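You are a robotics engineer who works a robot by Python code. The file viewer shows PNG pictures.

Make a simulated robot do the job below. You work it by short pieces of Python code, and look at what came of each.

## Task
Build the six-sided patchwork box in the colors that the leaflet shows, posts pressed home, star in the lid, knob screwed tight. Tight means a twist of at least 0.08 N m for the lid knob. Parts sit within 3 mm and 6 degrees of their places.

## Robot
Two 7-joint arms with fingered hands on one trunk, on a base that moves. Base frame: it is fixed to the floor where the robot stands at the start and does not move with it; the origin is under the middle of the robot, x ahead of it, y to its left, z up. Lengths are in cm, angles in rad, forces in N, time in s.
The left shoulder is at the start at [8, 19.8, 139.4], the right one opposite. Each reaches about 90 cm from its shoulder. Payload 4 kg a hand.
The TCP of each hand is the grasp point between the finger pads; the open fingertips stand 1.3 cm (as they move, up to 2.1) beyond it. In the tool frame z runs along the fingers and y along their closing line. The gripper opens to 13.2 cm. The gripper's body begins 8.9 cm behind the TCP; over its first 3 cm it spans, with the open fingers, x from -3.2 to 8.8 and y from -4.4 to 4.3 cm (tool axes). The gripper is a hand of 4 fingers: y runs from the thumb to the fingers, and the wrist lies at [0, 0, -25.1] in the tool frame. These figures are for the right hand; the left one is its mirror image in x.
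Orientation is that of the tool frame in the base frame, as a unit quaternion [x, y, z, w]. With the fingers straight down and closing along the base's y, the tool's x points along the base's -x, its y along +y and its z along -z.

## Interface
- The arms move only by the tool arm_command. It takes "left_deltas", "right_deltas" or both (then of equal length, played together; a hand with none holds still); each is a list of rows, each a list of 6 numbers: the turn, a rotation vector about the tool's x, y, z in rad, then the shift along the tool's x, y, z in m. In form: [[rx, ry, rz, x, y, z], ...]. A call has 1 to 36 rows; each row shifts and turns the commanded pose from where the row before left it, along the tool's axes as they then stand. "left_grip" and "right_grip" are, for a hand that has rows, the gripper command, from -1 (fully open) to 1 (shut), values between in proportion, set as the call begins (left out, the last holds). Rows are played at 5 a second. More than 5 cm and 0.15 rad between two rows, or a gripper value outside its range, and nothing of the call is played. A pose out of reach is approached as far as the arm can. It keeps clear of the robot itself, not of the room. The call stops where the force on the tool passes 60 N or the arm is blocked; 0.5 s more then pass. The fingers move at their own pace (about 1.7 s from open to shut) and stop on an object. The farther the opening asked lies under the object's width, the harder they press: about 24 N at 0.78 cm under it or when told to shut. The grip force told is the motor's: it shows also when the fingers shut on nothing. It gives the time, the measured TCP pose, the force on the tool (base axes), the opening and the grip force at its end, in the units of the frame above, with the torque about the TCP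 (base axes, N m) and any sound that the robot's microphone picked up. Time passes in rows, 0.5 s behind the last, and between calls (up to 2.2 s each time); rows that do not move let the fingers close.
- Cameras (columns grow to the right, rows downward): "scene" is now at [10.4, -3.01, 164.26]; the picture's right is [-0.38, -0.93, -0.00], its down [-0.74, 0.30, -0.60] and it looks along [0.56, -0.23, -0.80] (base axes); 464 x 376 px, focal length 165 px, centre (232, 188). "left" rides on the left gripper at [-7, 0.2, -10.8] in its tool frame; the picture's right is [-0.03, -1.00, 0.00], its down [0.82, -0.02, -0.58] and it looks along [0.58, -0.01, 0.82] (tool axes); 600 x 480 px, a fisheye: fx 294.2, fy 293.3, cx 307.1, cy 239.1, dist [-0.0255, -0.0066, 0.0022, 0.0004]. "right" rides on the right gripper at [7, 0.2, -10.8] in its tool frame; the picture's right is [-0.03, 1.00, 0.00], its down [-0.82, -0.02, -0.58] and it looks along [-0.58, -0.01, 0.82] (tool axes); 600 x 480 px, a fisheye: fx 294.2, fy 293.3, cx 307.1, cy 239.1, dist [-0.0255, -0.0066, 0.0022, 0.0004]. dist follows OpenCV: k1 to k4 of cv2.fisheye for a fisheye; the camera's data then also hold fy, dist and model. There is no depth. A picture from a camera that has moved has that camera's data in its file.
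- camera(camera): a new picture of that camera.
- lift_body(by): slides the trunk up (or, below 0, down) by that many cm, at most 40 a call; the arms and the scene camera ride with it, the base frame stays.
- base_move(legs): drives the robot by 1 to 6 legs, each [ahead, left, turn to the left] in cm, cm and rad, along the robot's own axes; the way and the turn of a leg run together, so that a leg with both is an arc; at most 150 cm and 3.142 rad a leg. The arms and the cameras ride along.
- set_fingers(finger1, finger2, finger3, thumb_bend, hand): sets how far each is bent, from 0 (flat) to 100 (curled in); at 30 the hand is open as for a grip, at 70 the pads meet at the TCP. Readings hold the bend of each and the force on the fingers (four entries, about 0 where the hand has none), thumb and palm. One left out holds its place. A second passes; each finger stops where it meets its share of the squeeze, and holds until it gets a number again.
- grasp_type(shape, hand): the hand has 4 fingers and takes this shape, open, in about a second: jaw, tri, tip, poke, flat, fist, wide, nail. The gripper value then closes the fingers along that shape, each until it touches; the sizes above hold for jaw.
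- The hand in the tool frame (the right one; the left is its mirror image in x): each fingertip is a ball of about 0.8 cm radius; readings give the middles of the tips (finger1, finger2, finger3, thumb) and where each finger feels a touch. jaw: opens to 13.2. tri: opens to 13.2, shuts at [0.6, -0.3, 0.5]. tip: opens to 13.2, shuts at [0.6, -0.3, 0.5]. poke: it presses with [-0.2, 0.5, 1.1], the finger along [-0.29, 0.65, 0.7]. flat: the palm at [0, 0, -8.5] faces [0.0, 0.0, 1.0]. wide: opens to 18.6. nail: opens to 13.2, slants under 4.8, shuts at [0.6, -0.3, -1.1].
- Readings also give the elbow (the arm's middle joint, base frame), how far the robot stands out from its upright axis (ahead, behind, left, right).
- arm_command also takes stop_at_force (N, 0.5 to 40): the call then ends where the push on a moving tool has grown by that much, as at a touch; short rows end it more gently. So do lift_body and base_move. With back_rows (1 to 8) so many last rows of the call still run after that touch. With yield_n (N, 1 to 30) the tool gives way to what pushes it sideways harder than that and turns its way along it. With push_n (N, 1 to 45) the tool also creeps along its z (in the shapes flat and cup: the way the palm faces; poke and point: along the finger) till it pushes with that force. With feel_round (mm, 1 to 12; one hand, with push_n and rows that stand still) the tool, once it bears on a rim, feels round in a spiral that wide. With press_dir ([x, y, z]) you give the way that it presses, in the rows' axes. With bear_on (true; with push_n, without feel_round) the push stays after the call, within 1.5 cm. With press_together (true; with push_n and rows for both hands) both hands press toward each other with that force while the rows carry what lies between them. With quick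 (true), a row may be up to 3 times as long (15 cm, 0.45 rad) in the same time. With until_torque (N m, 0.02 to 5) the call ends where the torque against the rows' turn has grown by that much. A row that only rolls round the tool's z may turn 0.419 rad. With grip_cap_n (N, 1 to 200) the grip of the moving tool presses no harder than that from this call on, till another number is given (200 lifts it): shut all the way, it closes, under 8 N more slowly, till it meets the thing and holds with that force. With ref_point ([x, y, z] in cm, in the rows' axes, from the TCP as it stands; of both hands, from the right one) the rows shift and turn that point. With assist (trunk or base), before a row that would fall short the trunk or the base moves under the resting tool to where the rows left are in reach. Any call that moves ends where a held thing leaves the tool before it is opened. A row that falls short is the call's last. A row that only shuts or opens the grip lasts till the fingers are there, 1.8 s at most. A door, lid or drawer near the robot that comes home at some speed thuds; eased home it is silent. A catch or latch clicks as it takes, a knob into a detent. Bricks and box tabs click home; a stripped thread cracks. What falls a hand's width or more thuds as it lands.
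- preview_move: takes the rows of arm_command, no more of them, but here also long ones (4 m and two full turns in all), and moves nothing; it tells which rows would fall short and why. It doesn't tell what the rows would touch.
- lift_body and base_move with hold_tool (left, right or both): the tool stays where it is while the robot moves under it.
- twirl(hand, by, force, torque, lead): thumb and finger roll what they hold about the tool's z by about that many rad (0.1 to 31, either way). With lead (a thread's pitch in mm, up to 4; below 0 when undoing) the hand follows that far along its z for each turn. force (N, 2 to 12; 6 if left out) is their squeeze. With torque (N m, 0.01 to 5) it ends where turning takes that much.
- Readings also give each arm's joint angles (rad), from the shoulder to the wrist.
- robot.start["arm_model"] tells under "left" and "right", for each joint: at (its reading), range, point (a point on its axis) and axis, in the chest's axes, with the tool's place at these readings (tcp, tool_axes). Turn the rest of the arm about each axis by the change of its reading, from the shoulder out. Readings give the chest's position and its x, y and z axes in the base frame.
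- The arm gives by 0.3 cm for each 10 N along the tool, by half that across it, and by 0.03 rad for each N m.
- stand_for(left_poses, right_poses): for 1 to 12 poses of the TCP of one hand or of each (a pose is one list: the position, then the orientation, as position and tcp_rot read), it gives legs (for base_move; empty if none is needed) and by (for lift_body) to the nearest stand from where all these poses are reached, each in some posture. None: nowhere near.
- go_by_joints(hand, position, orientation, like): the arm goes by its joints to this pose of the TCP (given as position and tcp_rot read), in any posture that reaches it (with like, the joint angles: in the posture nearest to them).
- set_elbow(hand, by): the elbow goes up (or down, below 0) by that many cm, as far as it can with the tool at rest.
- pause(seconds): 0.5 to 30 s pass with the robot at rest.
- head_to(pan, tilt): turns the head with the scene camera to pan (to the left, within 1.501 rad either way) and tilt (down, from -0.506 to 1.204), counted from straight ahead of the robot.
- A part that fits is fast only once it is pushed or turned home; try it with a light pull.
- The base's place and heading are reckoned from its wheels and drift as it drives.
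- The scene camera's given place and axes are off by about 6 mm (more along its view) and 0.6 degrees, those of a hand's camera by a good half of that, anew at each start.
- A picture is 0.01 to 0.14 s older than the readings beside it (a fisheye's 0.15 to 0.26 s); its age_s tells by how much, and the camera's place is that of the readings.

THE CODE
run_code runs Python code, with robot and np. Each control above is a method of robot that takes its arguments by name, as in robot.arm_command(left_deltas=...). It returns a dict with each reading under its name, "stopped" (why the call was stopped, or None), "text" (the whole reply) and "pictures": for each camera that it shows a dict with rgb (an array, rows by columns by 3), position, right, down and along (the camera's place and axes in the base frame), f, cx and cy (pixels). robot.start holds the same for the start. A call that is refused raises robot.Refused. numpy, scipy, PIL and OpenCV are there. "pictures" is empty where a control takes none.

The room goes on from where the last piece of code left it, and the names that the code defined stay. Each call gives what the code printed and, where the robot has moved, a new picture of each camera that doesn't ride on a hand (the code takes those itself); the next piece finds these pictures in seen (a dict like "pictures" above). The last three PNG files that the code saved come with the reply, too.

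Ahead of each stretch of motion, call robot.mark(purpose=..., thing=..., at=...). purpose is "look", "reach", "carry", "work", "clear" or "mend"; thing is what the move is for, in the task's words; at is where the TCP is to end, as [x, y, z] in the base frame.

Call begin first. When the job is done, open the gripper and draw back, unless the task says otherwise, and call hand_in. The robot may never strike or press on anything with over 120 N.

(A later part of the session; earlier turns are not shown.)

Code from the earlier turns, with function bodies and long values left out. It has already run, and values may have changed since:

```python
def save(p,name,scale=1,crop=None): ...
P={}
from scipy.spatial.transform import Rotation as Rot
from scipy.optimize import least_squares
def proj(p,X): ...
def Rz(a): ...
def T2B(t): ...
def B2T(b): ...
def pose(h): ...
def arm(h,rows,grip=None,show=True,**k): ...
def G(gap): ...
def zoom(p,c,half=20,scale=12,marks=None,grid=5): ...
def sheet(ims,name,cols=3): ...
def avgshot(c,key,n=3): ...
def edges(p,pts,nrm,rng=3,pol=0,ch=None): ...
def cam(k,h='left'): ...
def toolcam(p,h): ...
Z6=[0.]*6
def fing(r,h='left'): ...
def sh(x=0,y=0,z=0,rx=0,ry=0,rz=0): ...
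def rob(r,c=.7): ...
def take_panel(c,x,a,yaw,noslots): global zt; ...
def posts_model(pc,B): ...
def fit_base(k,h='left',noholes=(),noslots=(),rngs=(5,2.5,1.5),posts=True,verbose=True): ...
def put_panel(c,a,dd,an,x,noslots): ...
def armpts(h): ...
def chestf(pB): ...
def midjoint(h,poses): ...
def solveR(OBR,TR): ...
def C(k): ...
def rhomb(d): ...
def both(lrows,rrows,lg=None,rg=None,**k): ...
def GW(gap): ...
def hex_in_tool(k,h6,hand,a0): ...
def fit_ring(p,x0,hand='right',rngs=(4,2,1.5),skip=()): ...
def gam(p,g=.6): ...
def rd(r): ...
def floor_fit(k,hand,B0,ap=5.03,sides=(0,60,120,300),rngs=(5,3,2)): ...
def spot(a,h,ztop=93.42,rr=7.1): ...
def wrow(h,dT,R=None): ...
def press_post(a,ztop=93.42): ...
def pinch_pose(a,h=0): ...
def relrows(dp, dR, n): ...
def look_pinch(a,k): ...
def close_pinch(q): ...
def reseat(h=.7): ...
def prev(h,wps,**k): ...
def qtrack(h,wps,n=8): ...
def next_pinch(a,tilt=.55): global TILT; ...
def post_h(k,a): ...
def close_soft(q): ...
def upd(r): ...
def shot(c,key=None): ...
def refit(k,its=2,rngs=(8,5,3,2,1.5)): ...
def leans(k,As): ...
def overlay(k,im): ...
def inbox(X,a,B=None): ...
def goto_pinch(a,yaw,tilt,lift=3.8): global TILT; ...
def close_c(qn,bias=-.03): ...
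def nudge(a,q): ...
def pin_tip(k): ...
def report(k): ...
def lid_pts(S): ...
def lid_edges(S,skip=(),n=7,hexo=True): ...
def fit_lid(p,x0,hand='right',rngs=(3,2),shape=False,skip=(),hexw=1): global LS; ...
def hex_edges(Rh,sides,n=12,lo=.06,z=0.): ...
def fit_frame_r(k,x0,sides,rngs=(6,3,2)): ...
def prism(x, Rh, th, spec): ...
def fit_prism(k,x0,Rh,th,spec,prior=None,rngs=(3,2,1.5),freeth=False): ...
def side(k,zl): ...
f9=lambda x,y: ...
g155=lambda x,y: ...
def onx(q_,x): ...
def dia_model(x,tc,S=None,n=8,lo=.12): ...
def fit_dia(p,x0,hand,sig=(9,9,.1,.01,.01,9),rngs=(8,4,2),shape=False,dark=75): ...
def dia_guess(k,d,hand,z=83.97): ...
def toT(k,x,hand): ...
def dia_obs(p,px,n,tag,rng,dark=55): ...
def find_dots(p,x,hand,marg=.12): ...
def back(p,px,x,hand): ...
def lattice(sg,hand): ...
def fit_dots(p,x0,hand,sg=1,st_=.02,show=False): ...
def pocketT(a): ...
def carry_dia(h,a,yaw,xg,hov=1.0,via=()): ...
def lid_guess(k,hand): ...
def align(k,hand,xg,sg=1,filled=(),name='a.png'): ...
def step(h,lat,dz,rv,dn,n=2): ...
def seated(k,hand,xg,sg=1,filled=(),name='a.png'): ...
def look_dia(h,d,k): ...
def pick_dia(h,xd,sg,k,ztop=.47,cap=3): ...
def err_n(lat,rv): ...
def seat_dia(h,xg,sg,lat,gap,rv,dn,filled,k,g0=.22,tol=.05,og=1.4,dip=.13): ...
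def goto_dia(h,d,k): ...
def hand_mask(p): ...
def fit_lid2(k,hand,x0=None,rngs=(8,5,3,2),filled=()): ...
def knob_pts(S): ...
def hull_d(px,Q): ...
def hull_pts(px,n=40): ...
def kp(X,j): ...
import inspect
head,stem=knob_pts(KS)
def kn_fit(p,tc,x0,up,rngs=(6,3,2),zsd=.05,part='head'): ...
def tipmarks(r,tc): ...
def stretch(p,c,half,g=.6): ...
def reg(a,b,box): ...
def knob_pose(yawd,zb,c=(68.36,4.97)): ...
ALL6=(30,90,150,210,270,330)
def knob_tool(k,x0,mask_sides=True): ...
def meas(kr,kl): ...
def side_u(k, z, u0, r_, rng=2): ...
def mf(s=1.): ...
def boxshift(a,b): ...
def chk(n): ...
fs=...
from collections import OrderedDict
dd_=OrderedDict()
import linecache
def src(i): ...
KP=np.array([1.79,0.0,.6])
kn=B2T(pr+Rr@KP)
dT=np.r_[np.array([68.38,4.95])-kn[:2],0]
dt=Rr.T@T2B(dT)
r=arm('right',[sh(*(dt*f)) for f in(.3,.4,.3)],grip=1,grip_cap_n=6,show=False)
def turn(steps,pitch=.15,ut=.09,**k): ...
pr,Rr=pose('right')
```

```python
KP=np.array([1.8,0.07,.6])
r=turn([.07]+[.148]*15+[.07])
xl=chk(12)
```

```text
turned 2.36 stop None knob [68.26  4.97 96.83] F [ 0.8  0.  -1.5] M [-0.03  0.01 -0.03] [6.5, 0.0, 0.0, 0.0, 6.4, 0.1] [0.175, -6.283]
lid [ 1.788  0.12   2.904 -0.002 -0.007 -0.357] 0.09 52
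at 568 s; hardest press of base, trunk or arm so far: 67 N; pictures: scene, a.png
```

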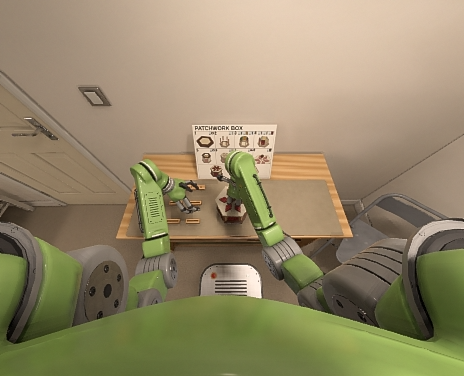

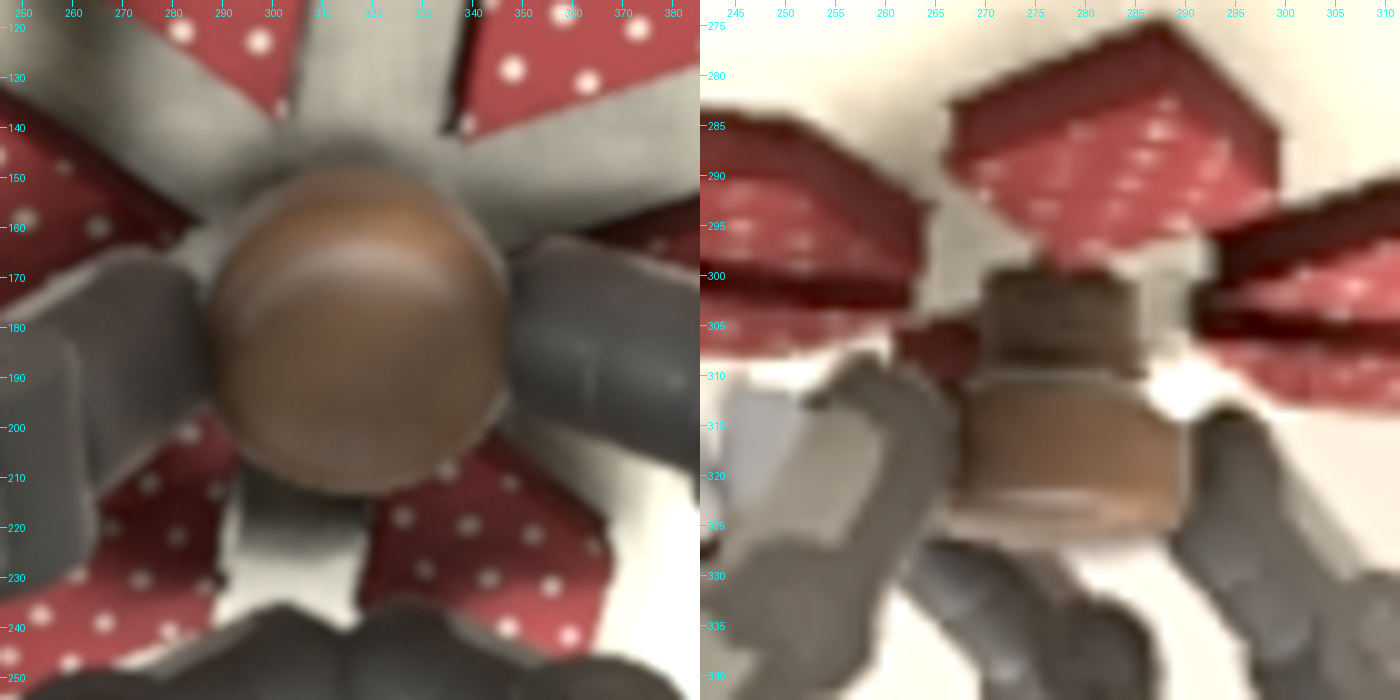

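```python
def piv(a,dz=0): 
    s_=KP-Rz(a)@KP;return sh(s_[0],s_[1],dz,rz=a)
def knob_h(k):
    # knob's height from the left view: top far edge and stem foot, against the lid's fitted top
    pc=cam(k);out=[]
    p=P[k];img=np.asarray(p['rgb'],float).mean(2)
    return img
def rewind(A,dz=0,up=.4):
    n=int(np.ceil(A/.3))+1;w=np.r_[.5,np.ones(n-2),.5];w*=A/w.sum()
    z=np.zeros(n);z[:2]=-up/2;z[-3:]=(up+dz)/3
    rows=[Z6]*2+[piv(-a,z_) for a,z_ in zip(w,z)]+[Z6]*3
    t=robot.preview_move(right_deltas=rows)['text'];assert t.startswith('every row'),t
    r=arm('right',rows,G(4.2),show=False,quick=True)
    print('rewound',r['stopped'],'knob',B2T(pose('right')[0]+pose('right')[1]@KP).round(2),r['right_finger forces'],r.get("right joints allow a turn about the tool's z of"),r['right_joint angles']);return r
pr,Rr=pose('right');robot.mark(purpose='work',thing='knob',at=list((pr+Rr@(KP-Rz(-5.7)@KP)).round(2)))
r=rewind(5.7,dz=-.03)
xl=chk(13)
```

```text
rewound None knob [68.21  5.02 96.88] [0.0, 0.0, 0.0, 0.1, 0.0, 0.0] [5.934, -0.524] [-0.473, -0.539, 1.491, 0.853, 2.323, 2.272, -2.47]
lid [ 1.738 -0.101  2.967 -0.016  0.001  0.059] 0.08 50
at 574 s; hardest press of base, trunk or arm so far: 67 N; pictures: scene, a.png
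```

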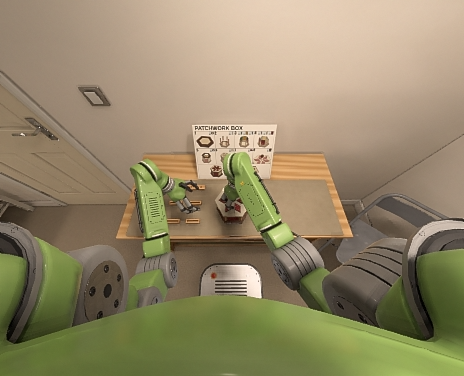

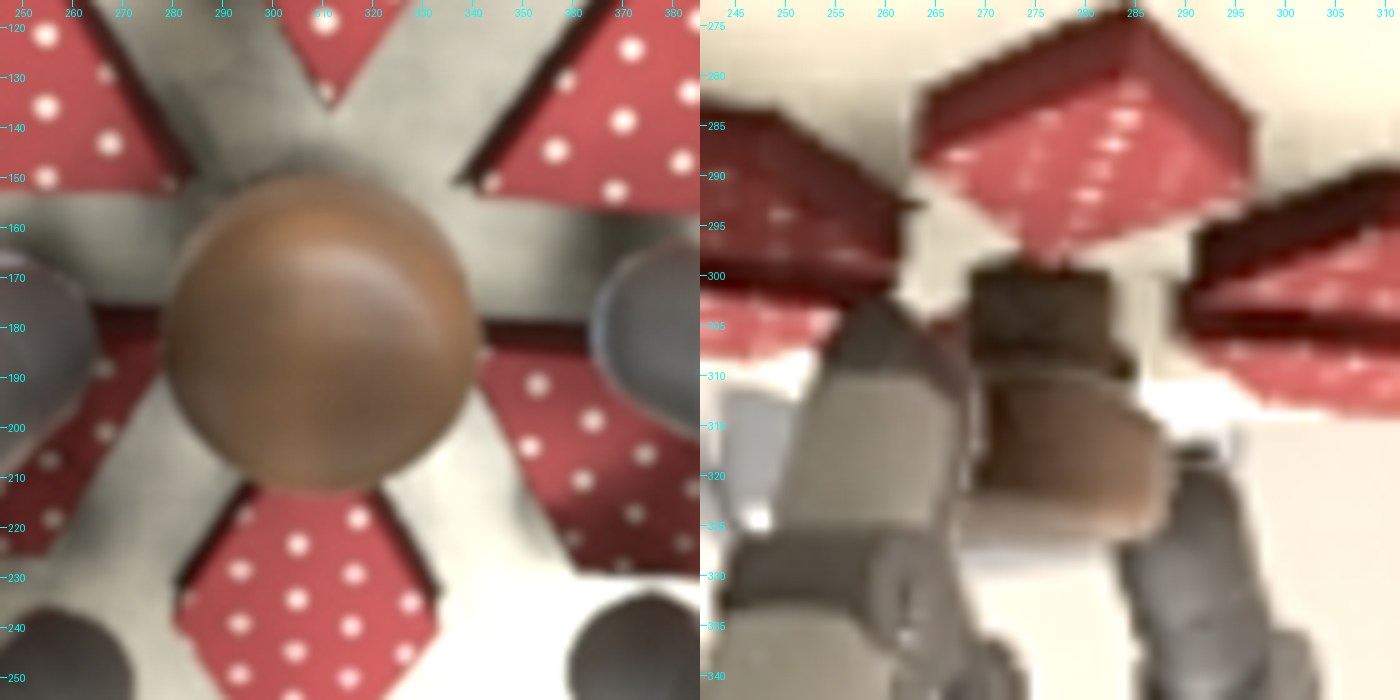

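```python
r=arm('right',[sh(-.04,-.1,.02,rx=-.007),sh(-.02,-.07,.02,rx=-.006)]+[Z6]*5,1,show=False,grip_cap_n=7)
if r['right_finger forces'][0]<4: r=upd(robot.pause(seconds=.5))
fing(r,'right');print(r.get('right_mean force'))
assert r['right_finger forces'][0]>4
pr,Rr=pose('right');robot.mark(purpose='work',thing='knob',at=list((pr+Rr@(KP-Rz(5.25)@KP)).round(2)))
r=turn([.07]+[.148]*35,pitch=.12)
xl=chk(14)
```

```text
{'finger_gap': 1.54, 'finger_force': 7.0, 'bend': [64.0, 71.0, 71.0, 63.0], 'finger forces': [5.1, 0.0, 0.0, 0.1, 5.2, 0.0], 'fingertips': [[1.78, 1.82, 0.46], [-1.76, 0.54, 0.44], [-1.78, -0.62, 0.37], [1.72, -1.84, 0.53]], 'touch': [[1.86, 1.19, 0.59], None, None, [1.76, -1.34, 0.61]]}
[0.15, -0.12, 0.14]
turned -1.04 stop None knob [68.27  5.2  96.74] F [ 0.1  0.5 -0.1] M [-0.01 -0.03 -0.02] [5.9, 0.0, 0.1, 0.1, 5.6, 0.0] [0.698, -5.76]
lid [ 1.713 -0.019  2.796 -0.003 -0.011  0.123] 0.11 48
at 584 s; hardest press of base, trunk or arm so far: 67 N; pictures: scene, a.png
```

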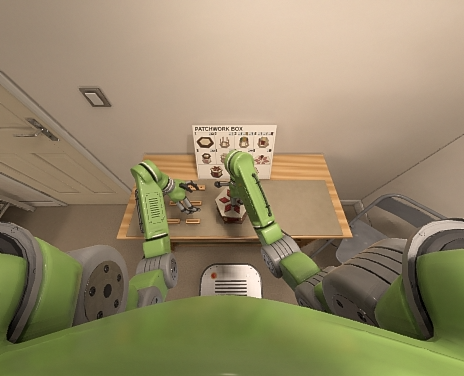

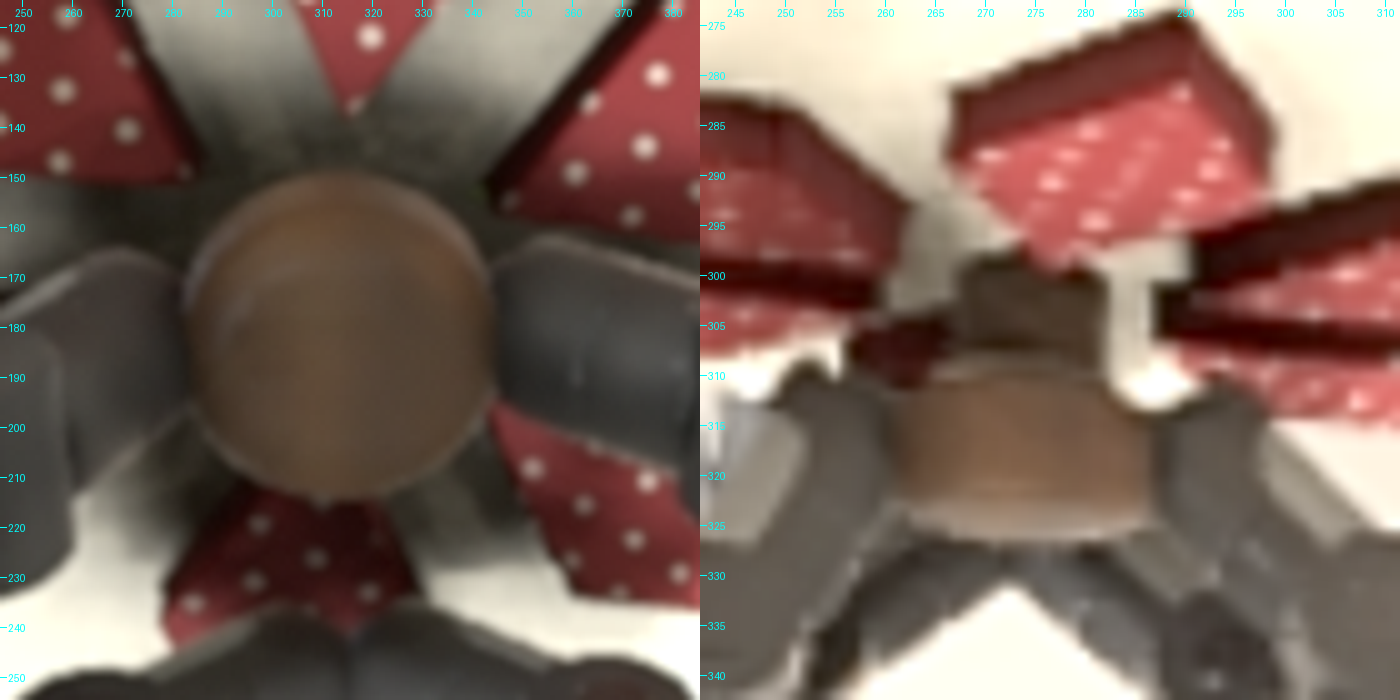

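```python
pr,Rr=pose('right');robot.mark(purpose='work',thing='knob',at=list((pr+Rr@(KP-Rz(-5.2)@KP)).round(2)))
r=rewind(5.2,dz=-.06)
xl=chk(15)
d=np.r_[xl[:2]-KP[:2],xl[2]-2.88];print(d.round(2))
assert np.abs(d).max()<.45
r=arm('right',[sh(*(d*.6),rx=xl[3]*.4,ry=xl[4]*.4),sh(*(d*.4),rx=xl[3]*.4,ry=xl[4]*.4)]+[Z6]*5,1,show=False,grip_cap_n=7)
if r['right_finger forces'][0]<4: r=upd(robot.pause(seconds=.5))
print(r['right_finger forces'],r['right_touch'],r.get('right_mean force'))
assert r['right_finger forces'][0]>4
pr,Rr=pose('right');robot.mark(purpose='work',thing='knob',at=list((pr+Rr@(KP-Rz(5.25)@KP)).round(2)))
r=turn([.07]+[.148]*35,pitch=.15,ut=.075)
xl=chk(16)
```

```text
rewound None knob [68.19  5.22 96.89] [0.1, 0.1, 0.0, 0.0, 0.1, 0.0] [5.76, -0.698] [-0.49, -0.548, 1.475, 0.874, 2.321, 2.258, -2.396]
lid [ 1.827  0.395  2.925  0.003 -0.004  0.055] 0.05 51
[0.03 0.33 0.05]
[6.5, 0.1, 0.0, 0.0, 6.5, 0.1] [[1.93, 1.25, 0.56], None, None, [1.76, -1.29, 0.65]] [-0.09, 0.12, -0.22]
turned -1.03 stop None knob [68.32  4.88 96.68] F [ 0.3 -0.1 -0.1] M [-0.02  0.01 -0.03] [5.8, 0.1, 0.0, 0.1, 5.9, 0.1] [0.698, -5.76]
lid [ 1.769  0.067  2.85  -0.002  0.003  0.069] 0.08 49
at 600 s; hardest press of base, trunk or arm so far: 67 N; pictures: scene, a.png
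```

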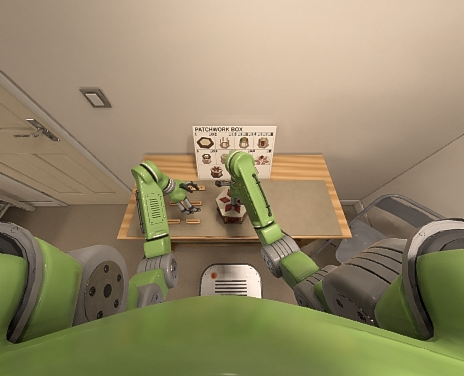

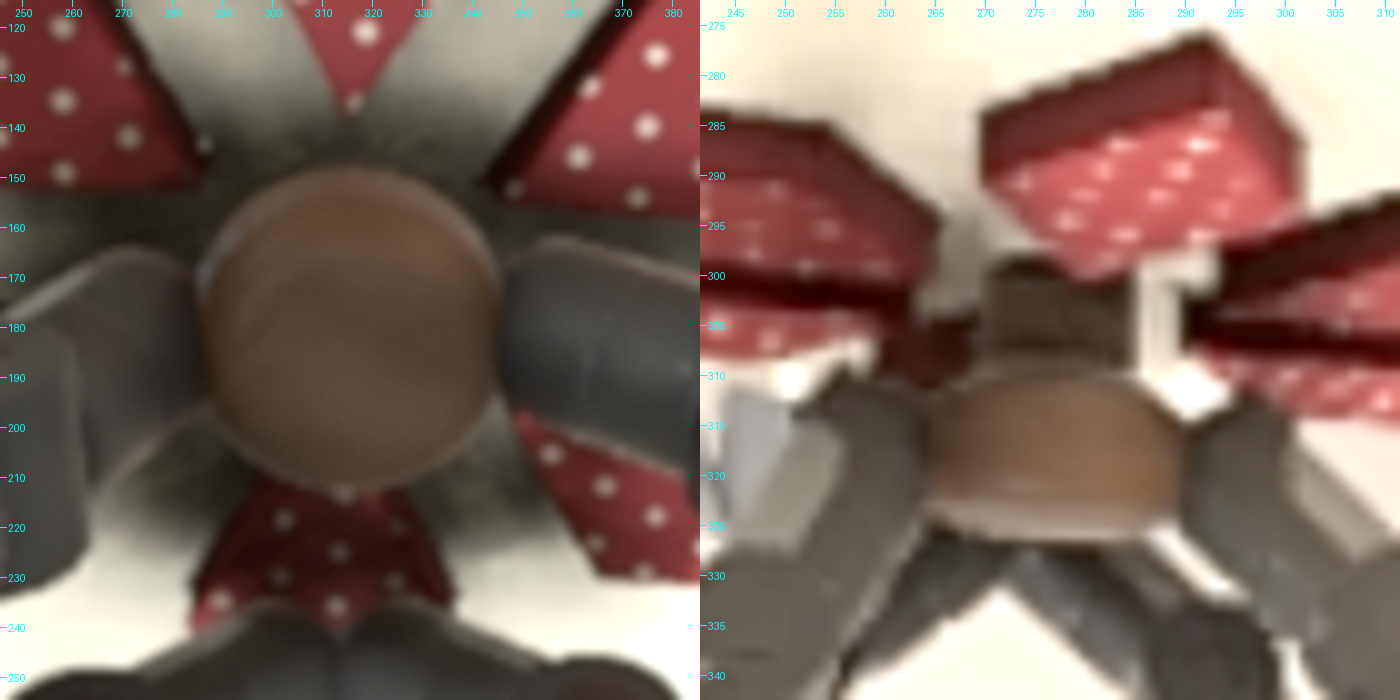

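```python
def knob_over_r(k):
    p=P[k];tc=toolcam(p,'right');xl,sd,ml,px,bad=fit_lid2(k,'right',filled=ALL6);Rl=Rot.from_rotvec(xl[3:]).as_matrix();Rk=Rl@np.diag([-1.,1,-1]);h=.2
    md=lambda h:proj(tc,(head+[0,0,h])@Rk.T+xl[:3])
    for rng in(4,2.5,2):
        px=md(h);q_,n=hull_pts(px,80);c=px.mean(0);n*=np.sign(((q_-c)*n).sum(1))[:,None];e,w=edges(p,q_,n,rng,0);ok=(w>3)&(np.abs(n[:,1])>.6)
        s=least_squares(lambda x:rob(hull_d(md(x[0]),e[ok])-x[1],.4),[h,0]);h=s.x[0]
    return round(h,3),round(s.x[1],2),int(ok.sum()),xl[:3].round(2).tolist()
for k in('rk10','rk11','rk12','rk13','rk14','rk15','rk16'): print(k,knob_over_r(k))
sheet([zoom(gam(P[k],.7),(277,303),28,8) for k in('lk7','lk12','lk13','lk14','lk15','lk16')],'a.png',3)
zoom(gam(P['lk16'],.8),(285,235),105,5,grid=0).save('b.png')
```

```text
rk10 (np.float64(0.38), np.float64(0.45), 46, [1.8, 0.11, 2.95])
rk11 (np.float64(0.395), np.float64(0.66), 44, [1.78, -0.01, 2.93])
rk12 (np.float64(0.364), np.float64(0.92), 43, [1.79, 0.12, 2.9])
rk13 (np.float64(0.313), np.float64(0.42), 46, [1.74, -0.1, 2.97])
rk14 (np.float64(0.227), np.float64(1.04), 47, [1.71, -0.02, 2.8])
rk15 (np.float64(0.234), np.float64(0.3), 45, [1.83, 0.4, 2.93])
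rk16 (np.float64(0.212), np.float64(0.99), 46, [1.77, 0.07, 2.85])
at 600 s; hardest press of base, trunk or arm so far: 67 N; pictures: a.png, b.png
```

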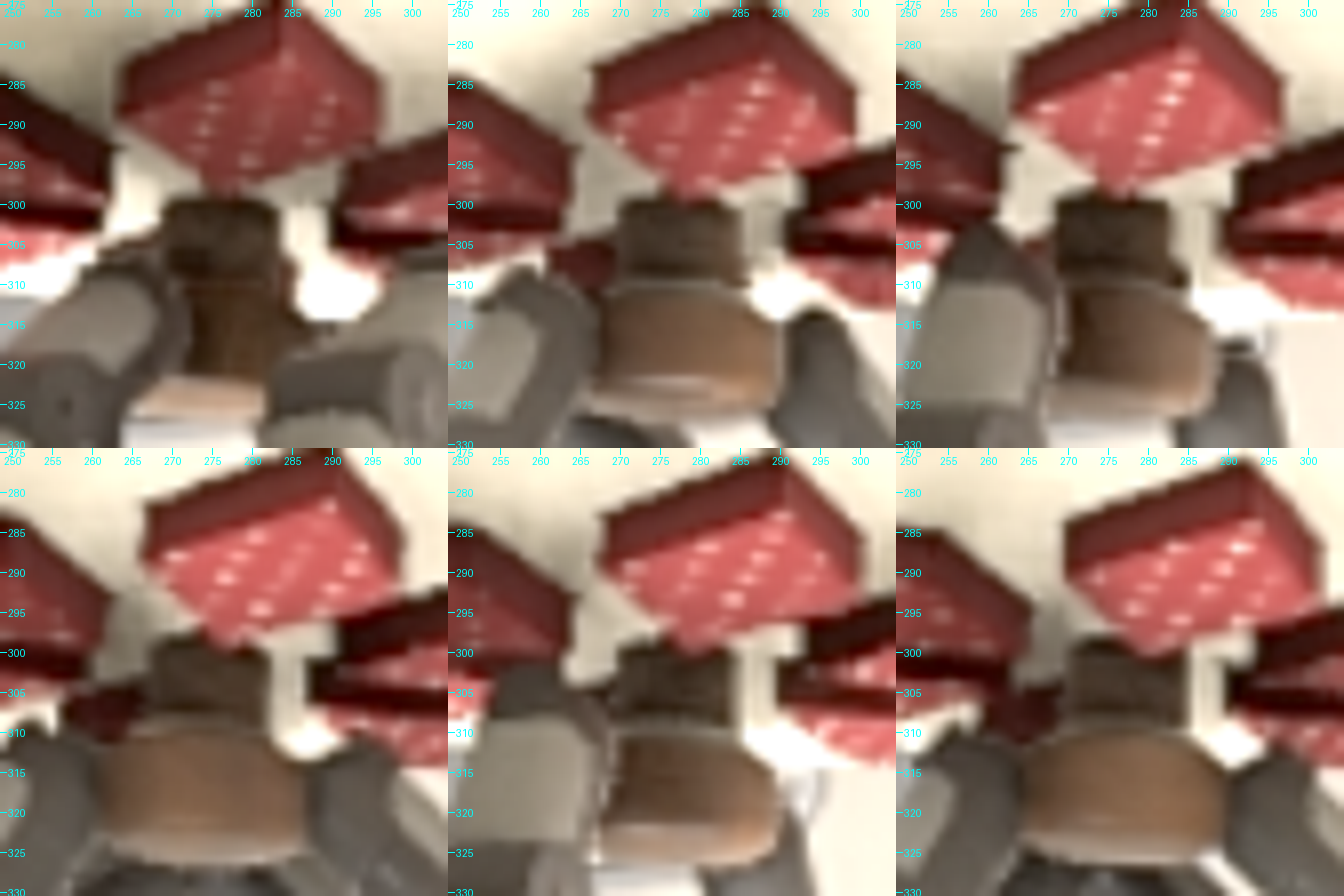

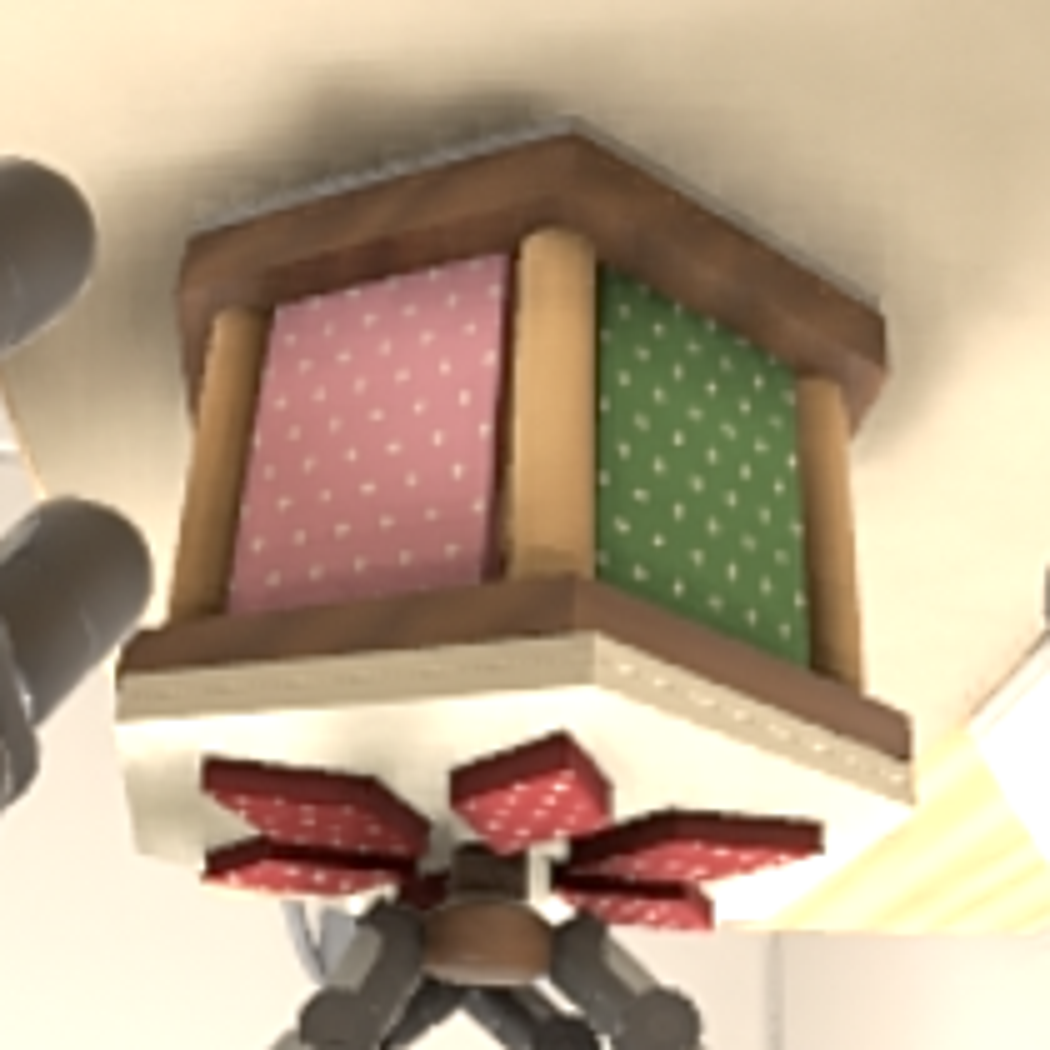

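```python
def stroke(n0,A=5.25,cap=8,ut=.075,zl=2.86):
    pr,Rr=pose('right');robot.mark(purpose='work',thing='knob',at=list((pr+Rr@(KP-Rz(-A)@KP)).round(2)))
    r=rewind(A,dz=-.02);xl=chk(n0)
    d=np.r_[xl[:2]-KP[:2],xl[2]-zl];print(d.round(2));assert np.abs(d).max()<.45
    r=arm('right',[sh(*(d*.6),rx=xl[3]*.4,ry=xl[4]*.4),sh(*(d*.4),rx=xl[3]*.4,ry=xl[4]*.4)]+[Z6]*5,1,show=False,grip_cap_n=cap)
    if r['right_finger forces'][0]<4: r=upd(robot.pause(seconds=.5))
    print(r['right_finger forces'],r['right_touch'],r.get('right_mean force'));assert r['right_finger forces'][0]>4
    pr,Rr=pose('right');robot.mark(purpose='work',thing='knob',at=list((pr+Rr@(KP-Rz(5.25)@KP)).round(2)))
    r=turn([.07]+[.148]*35,pitch=.1,ut=ut);xl=chk(n0+1);print(knob_over_r('rk%d'%n0),knob_over_r('rk%d'%(n0+1)));return r
r=stroke(17)
zoom(gam(P['lk18'],.8),(285,235),105,4,grid=0).save('b.png')
```

```text
rewound None knob [68.35  4.81 96.76] [0.0, 0.0, 0.0, 0.0, 0.0, 0.0] [5.76, -0.698] [-0.478, -0.548, 1.487, 0.829, 2.351, 2.213, -2.381]
lid [ 1.832 -0.093  2.839  0.004  0.002  0.06 ] 0.05 51
[ 0.03 -0.16 -0.02]
[6.9, 0.0, 0.0, 0.0, 7.0, 0.0] [[1.8, 1.39, 0.67], None, None, [1.92, -1.23, 0.62]] [0.3, 0.44, -0.13]
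turned -1.03 stop None knob [68.25  5.1  96.67] F [ 0.  -0.4  0.5] M [ 0.02 -0.01 -0.01] [7.0, 0.0, 0.0, 0.1, 7.1, 0.0] [0.524, -5.934]
lid [ 1.664  0.119  2.767 -0.01  -0.01   0.075] 0.14 49
(np.float64(0.168), np.float64(0.38), 46, [1.83, -0.09, 2.84]) (np.float64(0.066), np.float64(0.99), 45, [1.66, 0.12, 2.77])
at 616 s; hardest press of base, trunk or arm so far: 67 N; pictures: scene, a.png, b.png
```

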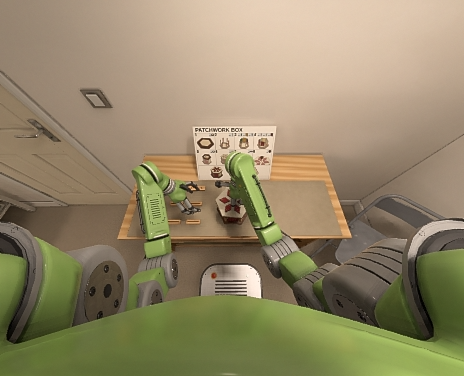

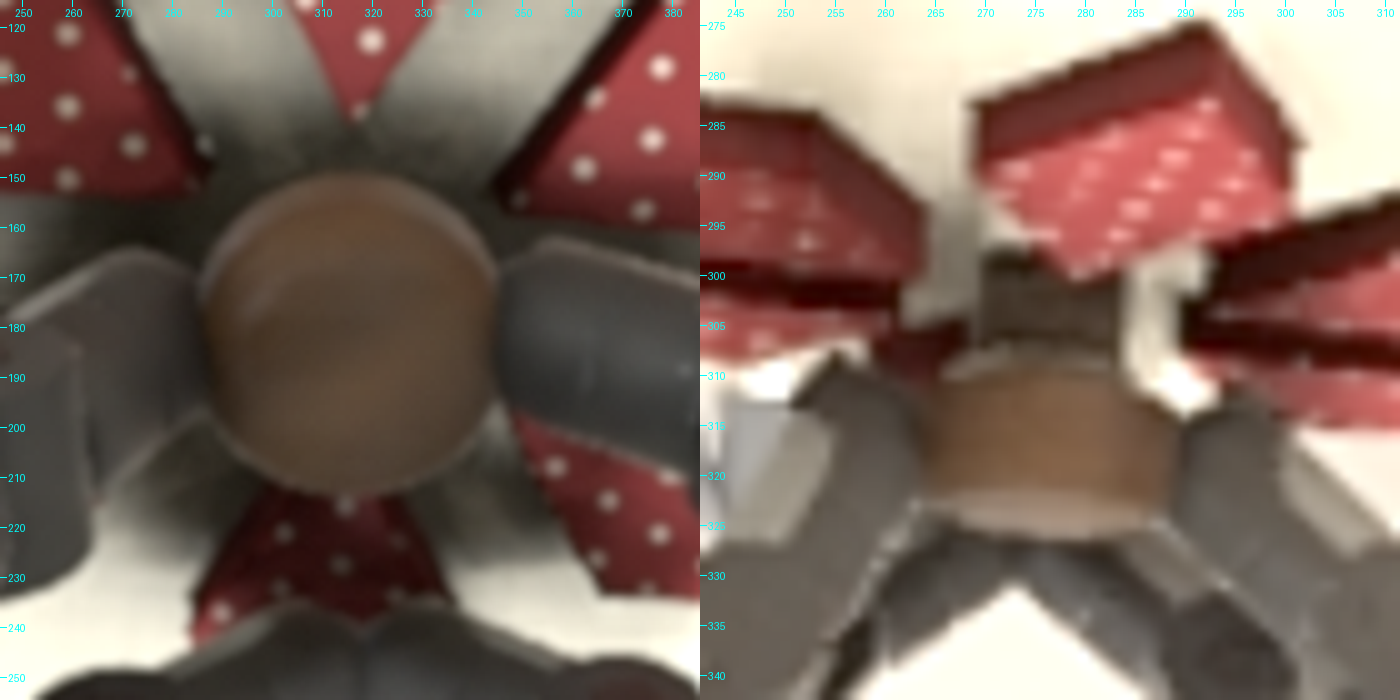

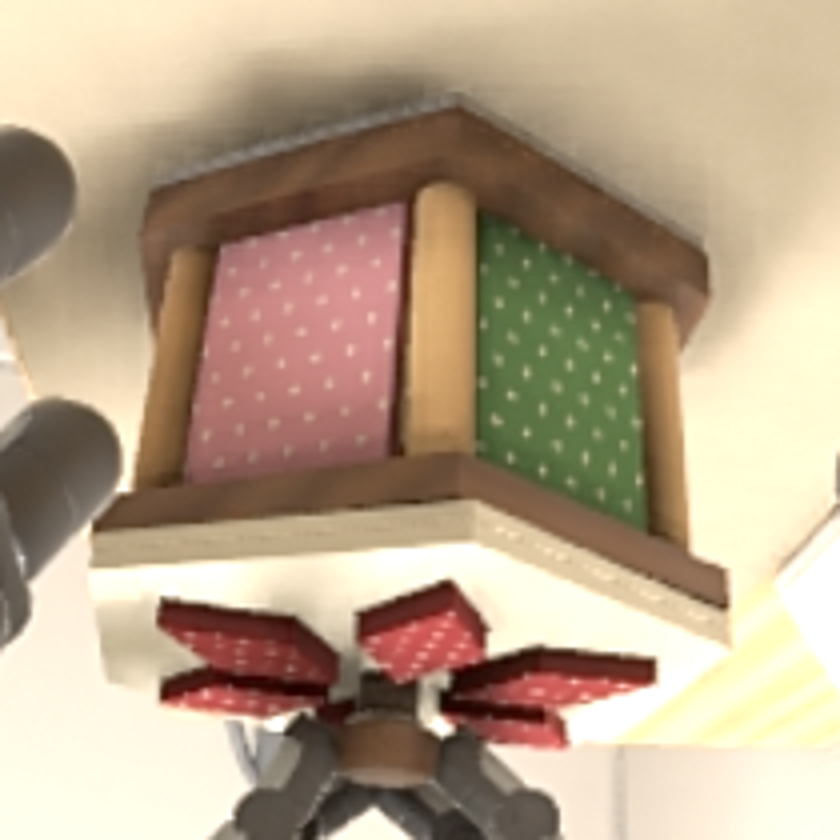

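```python
def stroke(n0,A=5.25,cap=8,ut=.075,zl=2.8,w=.12):
    pr,Rr=pose('right');robot.mark(purpose='work',thing='knob',at=list((pr+Rr@(KP-Rz(-A)@KP)).round(2)))
    r=rewind(A,dz=-.02);xl=chk(n0)
    d=np.r_[xl[:2]-KP[:2],xl[2]-zl];print(d.round(2));assert np.abs(d).max()<.5
    r=arm('right',[sh(*(d*.6),rx=xl[3]*.4,ry=xl[4]*.4),sh(*(d*.4),rx=xl[3]*.4,ry=xl[4]*.4)]+[Z6]*5,1,show=False,grip_cap_n=cap)
    if r['right_finger forces'][0]<4: r=upd(robot.pause(seconds=.5))
    print(r['right_finger forces'],r['right_touch'],r.get('right_mean force'));assert r['right_finger forces'][0]>4
    pr,Rr=pose('right');robot.mark(purpose='work',thing='knob',at=list((pr+Rr@(KP-Rz(36*w)@KP)).round(2)))
    r=turn([.07]+[w]*35,pitch=.1,ut=ut);xl=chk(n0+1);print(knob_over_r('rk%d'%n0),knob_over_r('rk%d'%(n0+1)));return r
r=stroke(19,A=4.6)
zoom(gam(P['lk20'],.8),(285,235),105,4,grid=0).save('b.png')
def torque(n=12):
    Ms=[];Fs=[]
    for i in range(n):
        r=robot.camera(camera='right')
        if r.get('heard'): print('HEARD',r['heard'])
        Ms.append(r['right_torque']);Fs.append(r['right_contact_force'])
    R=pose('right')[1];M=np.array(Ms)@R;F=np.array(Fs)@R;Mk=M-np.cross(KP/100,F)
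    print('F tool',F.mean(0).round(2),'M about knob',Mk.mean(0).round(3),'+-',(Mk.std(0)/np.sqrt(n)).round(3),r['time_s']);return Mk.mean(0)
print([k for k in robot.camera(camera='right') if 'right' in k][:8])
```

```text
rewound None knob [68.32  4.95 96.76] [0.0, 0.1, 0.0, 0.0, 0.1, 0.0] [5.061, -1.396] [-0.51, -0.463, 1.321, 0.974, 2.281, 2.323, -1.766]
lid [1.808 0.016 2.904 0.002 0.    0.455] 0.05 51
[ 0.01 -0.05  0.1 ]
[6.6, 0.1, 0.1, 0.0, 6.6, 0.0] [[1.82, 1.15, 0.65], None, None, [1.85, -1.24, 0.55]] [-0.09, -0.39, -0.15]
turned -2.02 stop None knob [68.44  5.03 96.63] F [-0.2  1.   0.7] M [-0.03 -0.04 -0.01] [6.4, 0.1, 0.0, 0.1, 6.3, 0.0] [0.873, -5.585]
lid [ 1.73  -0.008  2.763  0.001 -0.012  0.444] 0.1 50
(np.float64(0.137), np.float64(0.76), 43, [1.81, 0.02, 2.9]) (np.float64(0.034), np.float64(0.97), 47, [1.73, -0.01, 2.76])
[]
at 632 s; hardest press of base, trunk or arm so far: 67 N; pictures: scene, a.png, b.png
```

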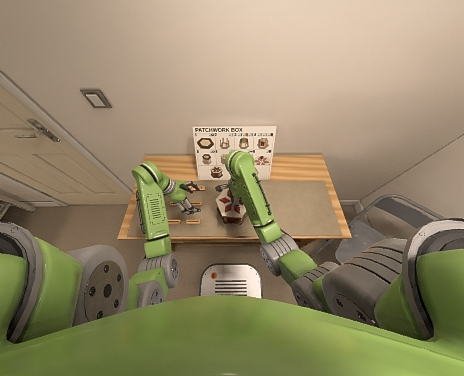

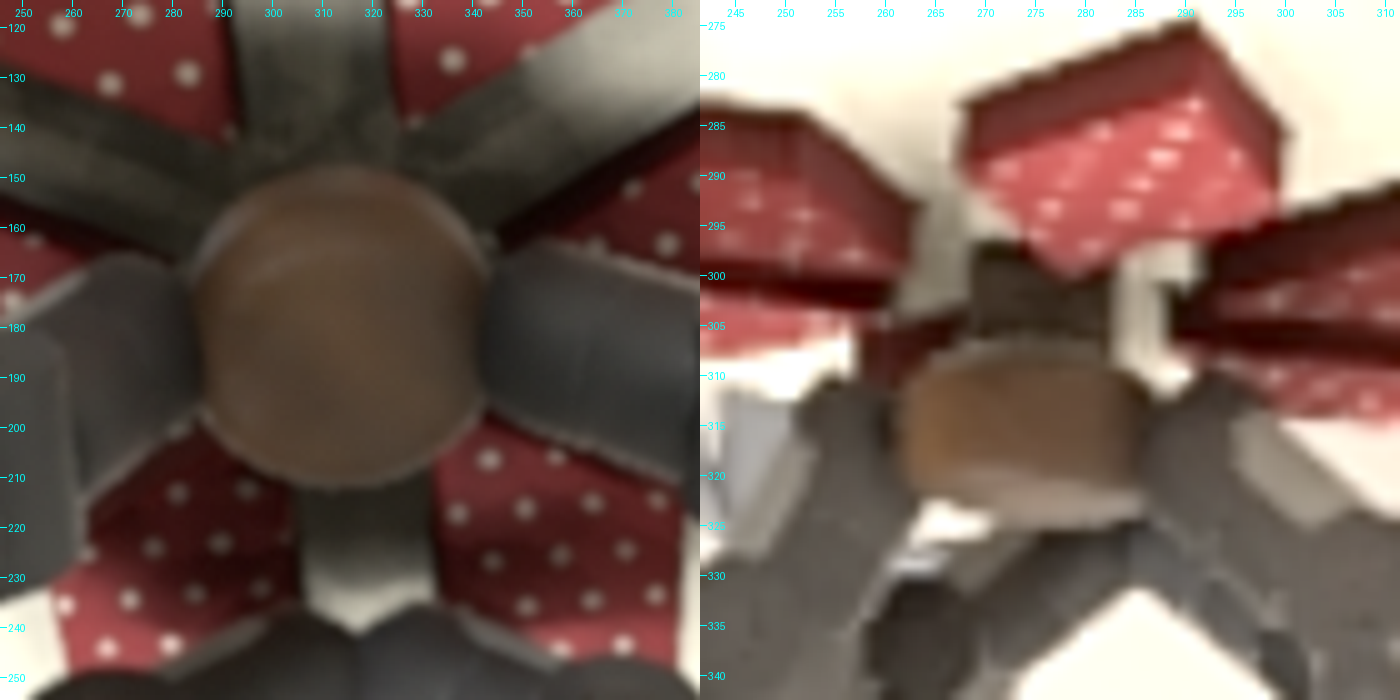

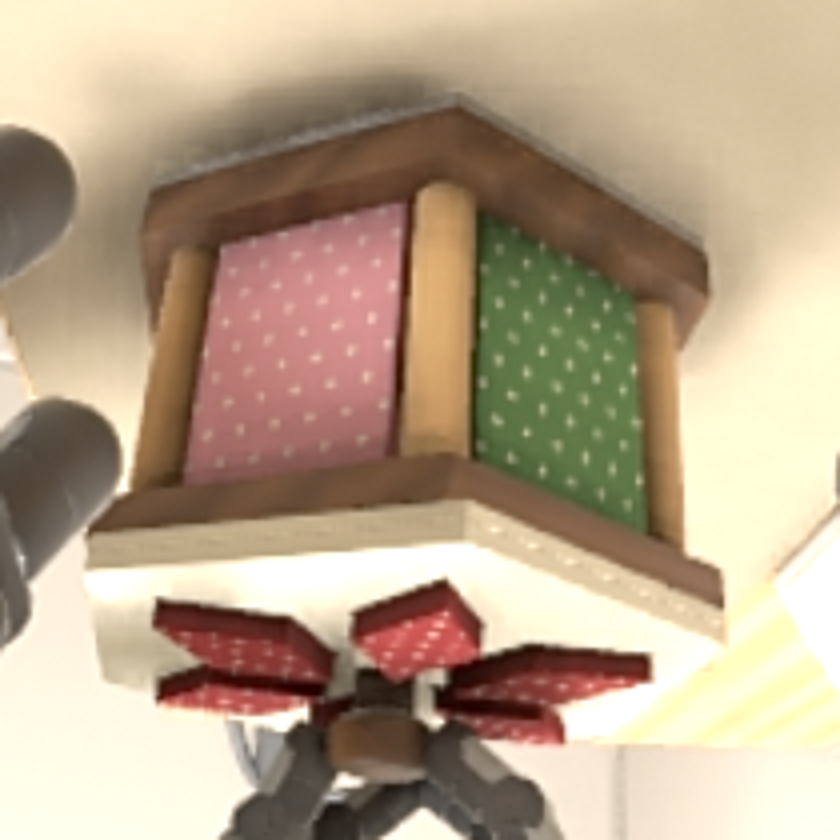

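```python
r=turn([.07]+[.11]*5,pitch=.1,ut=.075)
if not r['stopped']:
    r=stroke(21,A=4.6,zl=2.78)
else: xl=chk(22)
zoom(gam(P['lk22'],.8),(285,235),105,4,grid=0).save('b.png')
```

```text
turned 0.62 stop None knob [68.36  5.14 96.7 ] F [-0.   0.4 -0.2] M [ 0.   -0.01 -0.03] [6.2, 0.0, 0.0, 0.1, 6.1, 0.0] [0.349, -6.109]
rewound None knob [68.44  5.05 96.71] [0.0, 0.0, 0.1, 0.1, 0.0, 0.0] [4.887, -1.571] [-0.52, -0.431, 1.293, 0.97, 2.285, 2.32, -1.463]
lid [ 1.678  0.182  2.761 -0.    -0.002  0.161] 0.07 47
[-0.12  0.11 -0.02]
[1.5, 0.1, 0.0, 0.0, 1.5, 0.0] [[1.79, 1.27, 0.6], None, None, [1.91, -1.19, 0.59]] [0.15, -0.03, 0.33]
Traceback (most recent call last):
  File "code240", line 3, in <module>
    r=stroke(21,A=4.6,zl=2.78)
  File "code239", line 7, in stroke
    print(r['right_finger forces'],r['right_touch'],r.get('right_mean force'));assert r['right_finger forces'][0]>4
                                                                                      ^^^^^^^^^^^^^^^^^^^^^^^^^^^^^
AssertionError
at 641 s; hardest press of base, trunk or arm so far: 67 N; pictures: scene, a.png
```

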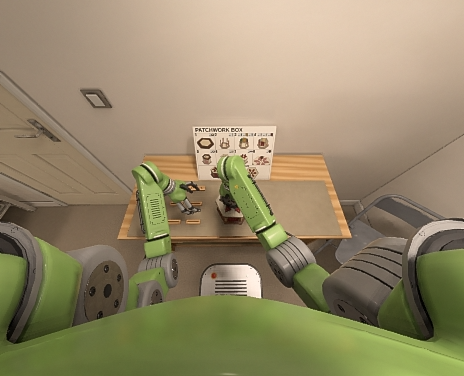

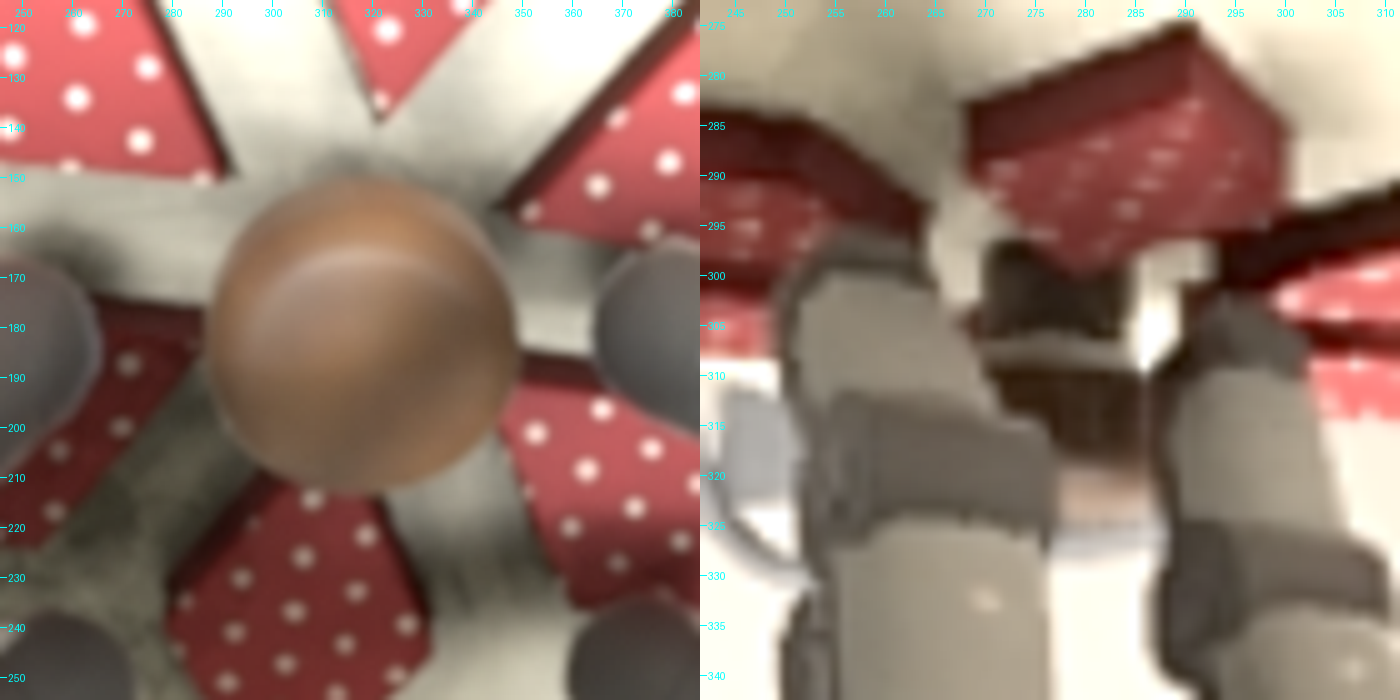

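```python
r=upd(robot.pause(seconds=.5));print(r['right_finger forces'],r.get('right_mean force'))
assert r['right_finger forces'][0]>4
pr,Rr=pose('right');robot.mark(purpose='work',thing='knob',at=list((pr+Rr@(KP-Rz(4.3)@KP)).round(2)))
r=turn([.07]+[.12]*35,pitch=.1,ut=.075);xl=chk(22);print(knob_over_r('rk21'),knob_over_r('rk22'))
zoom(gam(P['lk22'],.8),(285,235),105,4,grid=0).save('b.png')
```

```text
[6.2, 0.0, 0.0, 0.0, 6.2, 0.1] [0.39, -0.12, -0.01]
turned -2.28 stop stopped in row 36 (right hand): the held thing left the tool; the commanded pose is now the measured one knob [68.24  4.83 96.73] F [-2.6  1.2  0.5] M [ 0.02 -0.01  0.  ] [0.0, 0.0, 0.0, 0.1, 0.0, 0.1] [0.873, -5.585]
lid [ 2.554 -0.216  2.95  -0.003  0.002  0.309] 0.03 10
(np.float64(0.066), np.float64(0.71), 46, [1.68, 0.18, 2.76]) (np.float64(0.446), np.float64(0.35), 10, [2.55, -0.22, 2.95])
at 649 s; hardest press of base, trunk or arm so far: 67 N; pictures: scene, a.png, b.png
```

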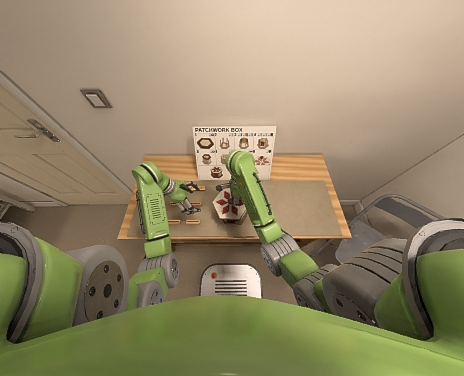

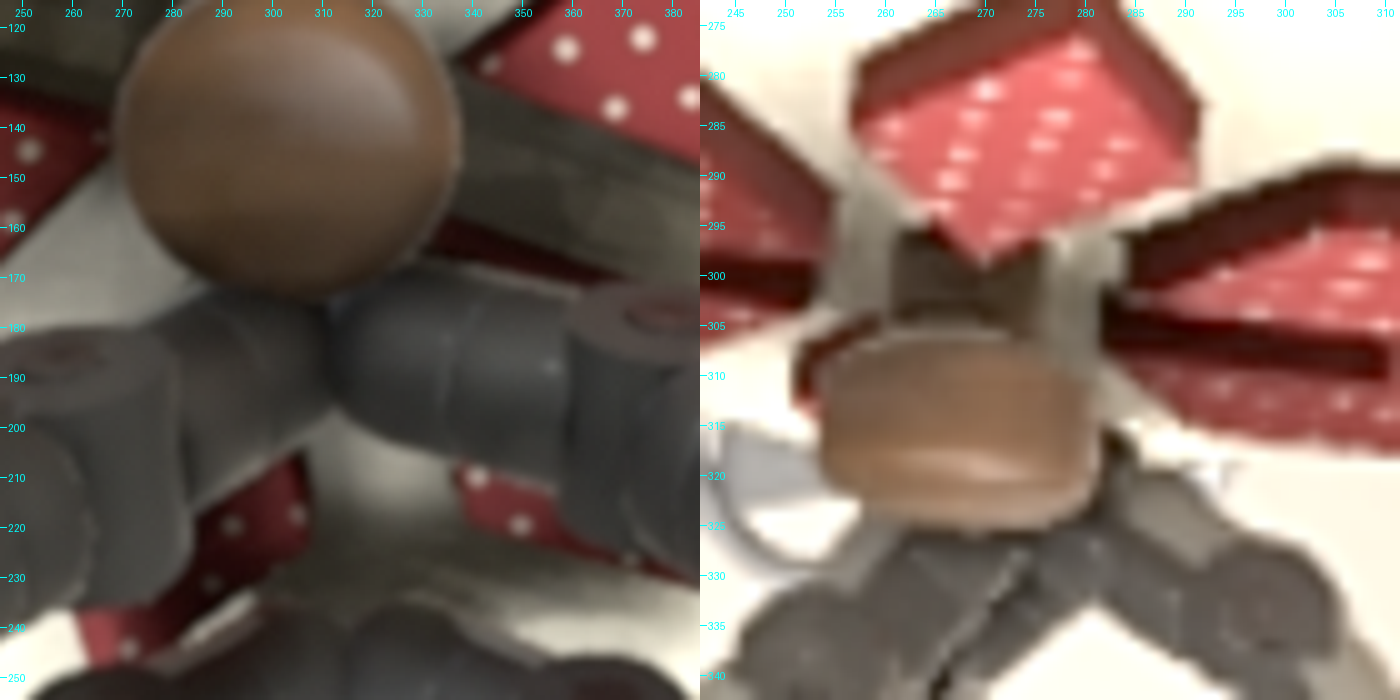

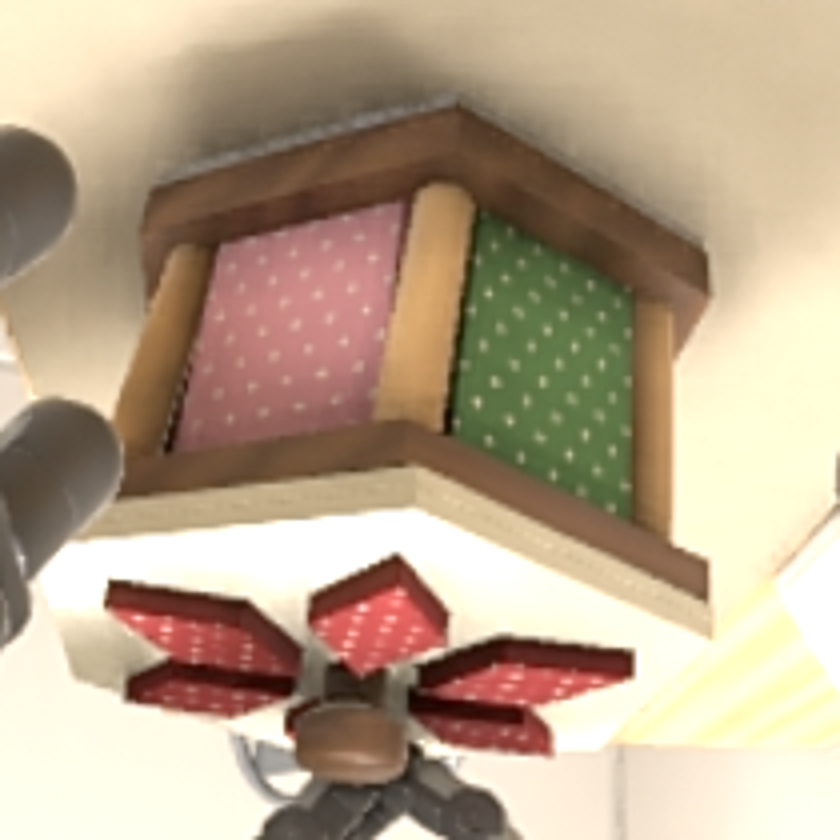

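```python
r=upd(robot.pause(seconds=.5));fing(r,'right');print(r.get('right_mean force'))
p=avgshot('right','rk23',5);p['hand_name']='right';q=avgshot('left','lk23',6)
sheet([zoom(gam(P[k],.8),(280,235),100,4,grid=0) for k in('lk20','lk23')],'a.png',2)
save(gam(p,.8),'b.png',1.8)
s_=avgshot('scene','s_m3',4);zoom(s_,(232,203),35,12,grid=0).save('c.png')
boxshift('lk22','lk23')
```

```text
{'finger_gap': 0.01, 'finger_force': 0.3, 'bend': [70.0, 70.0, 70.0, 69.0], 'finger forces': [0.1, 0.1, 0.2, 0.0, 2.5, 0.0], 'fingertips': [[1.76, 0.77, 0.58], [-1.76, 0.76, 0.68], [-1.77, -0.75, 0.59], [1.8, -0.83, 0.5]], 'touch': [None, None, None, [2.41, -0.63, 0.73]]}
[0.45, -2.29, 0.78]
base (array([ 0.02, -0.06], dtype=float32), 0.999); panels (array([ 0.18, -0.14], dtype=float32), 0.996); frame (array([ 0.34, -0.29], dtype=float32), 0.987); lid (array([ 0.33, -0.08], dtype=float32), 0.996); lid2 (array([ 0.29, -0.25], dtype=float32), 0.986);
at 650 s; hardest press of base, trunk or arm so far: 67 N; pictures: scene, a.png, b.png, c.png
```

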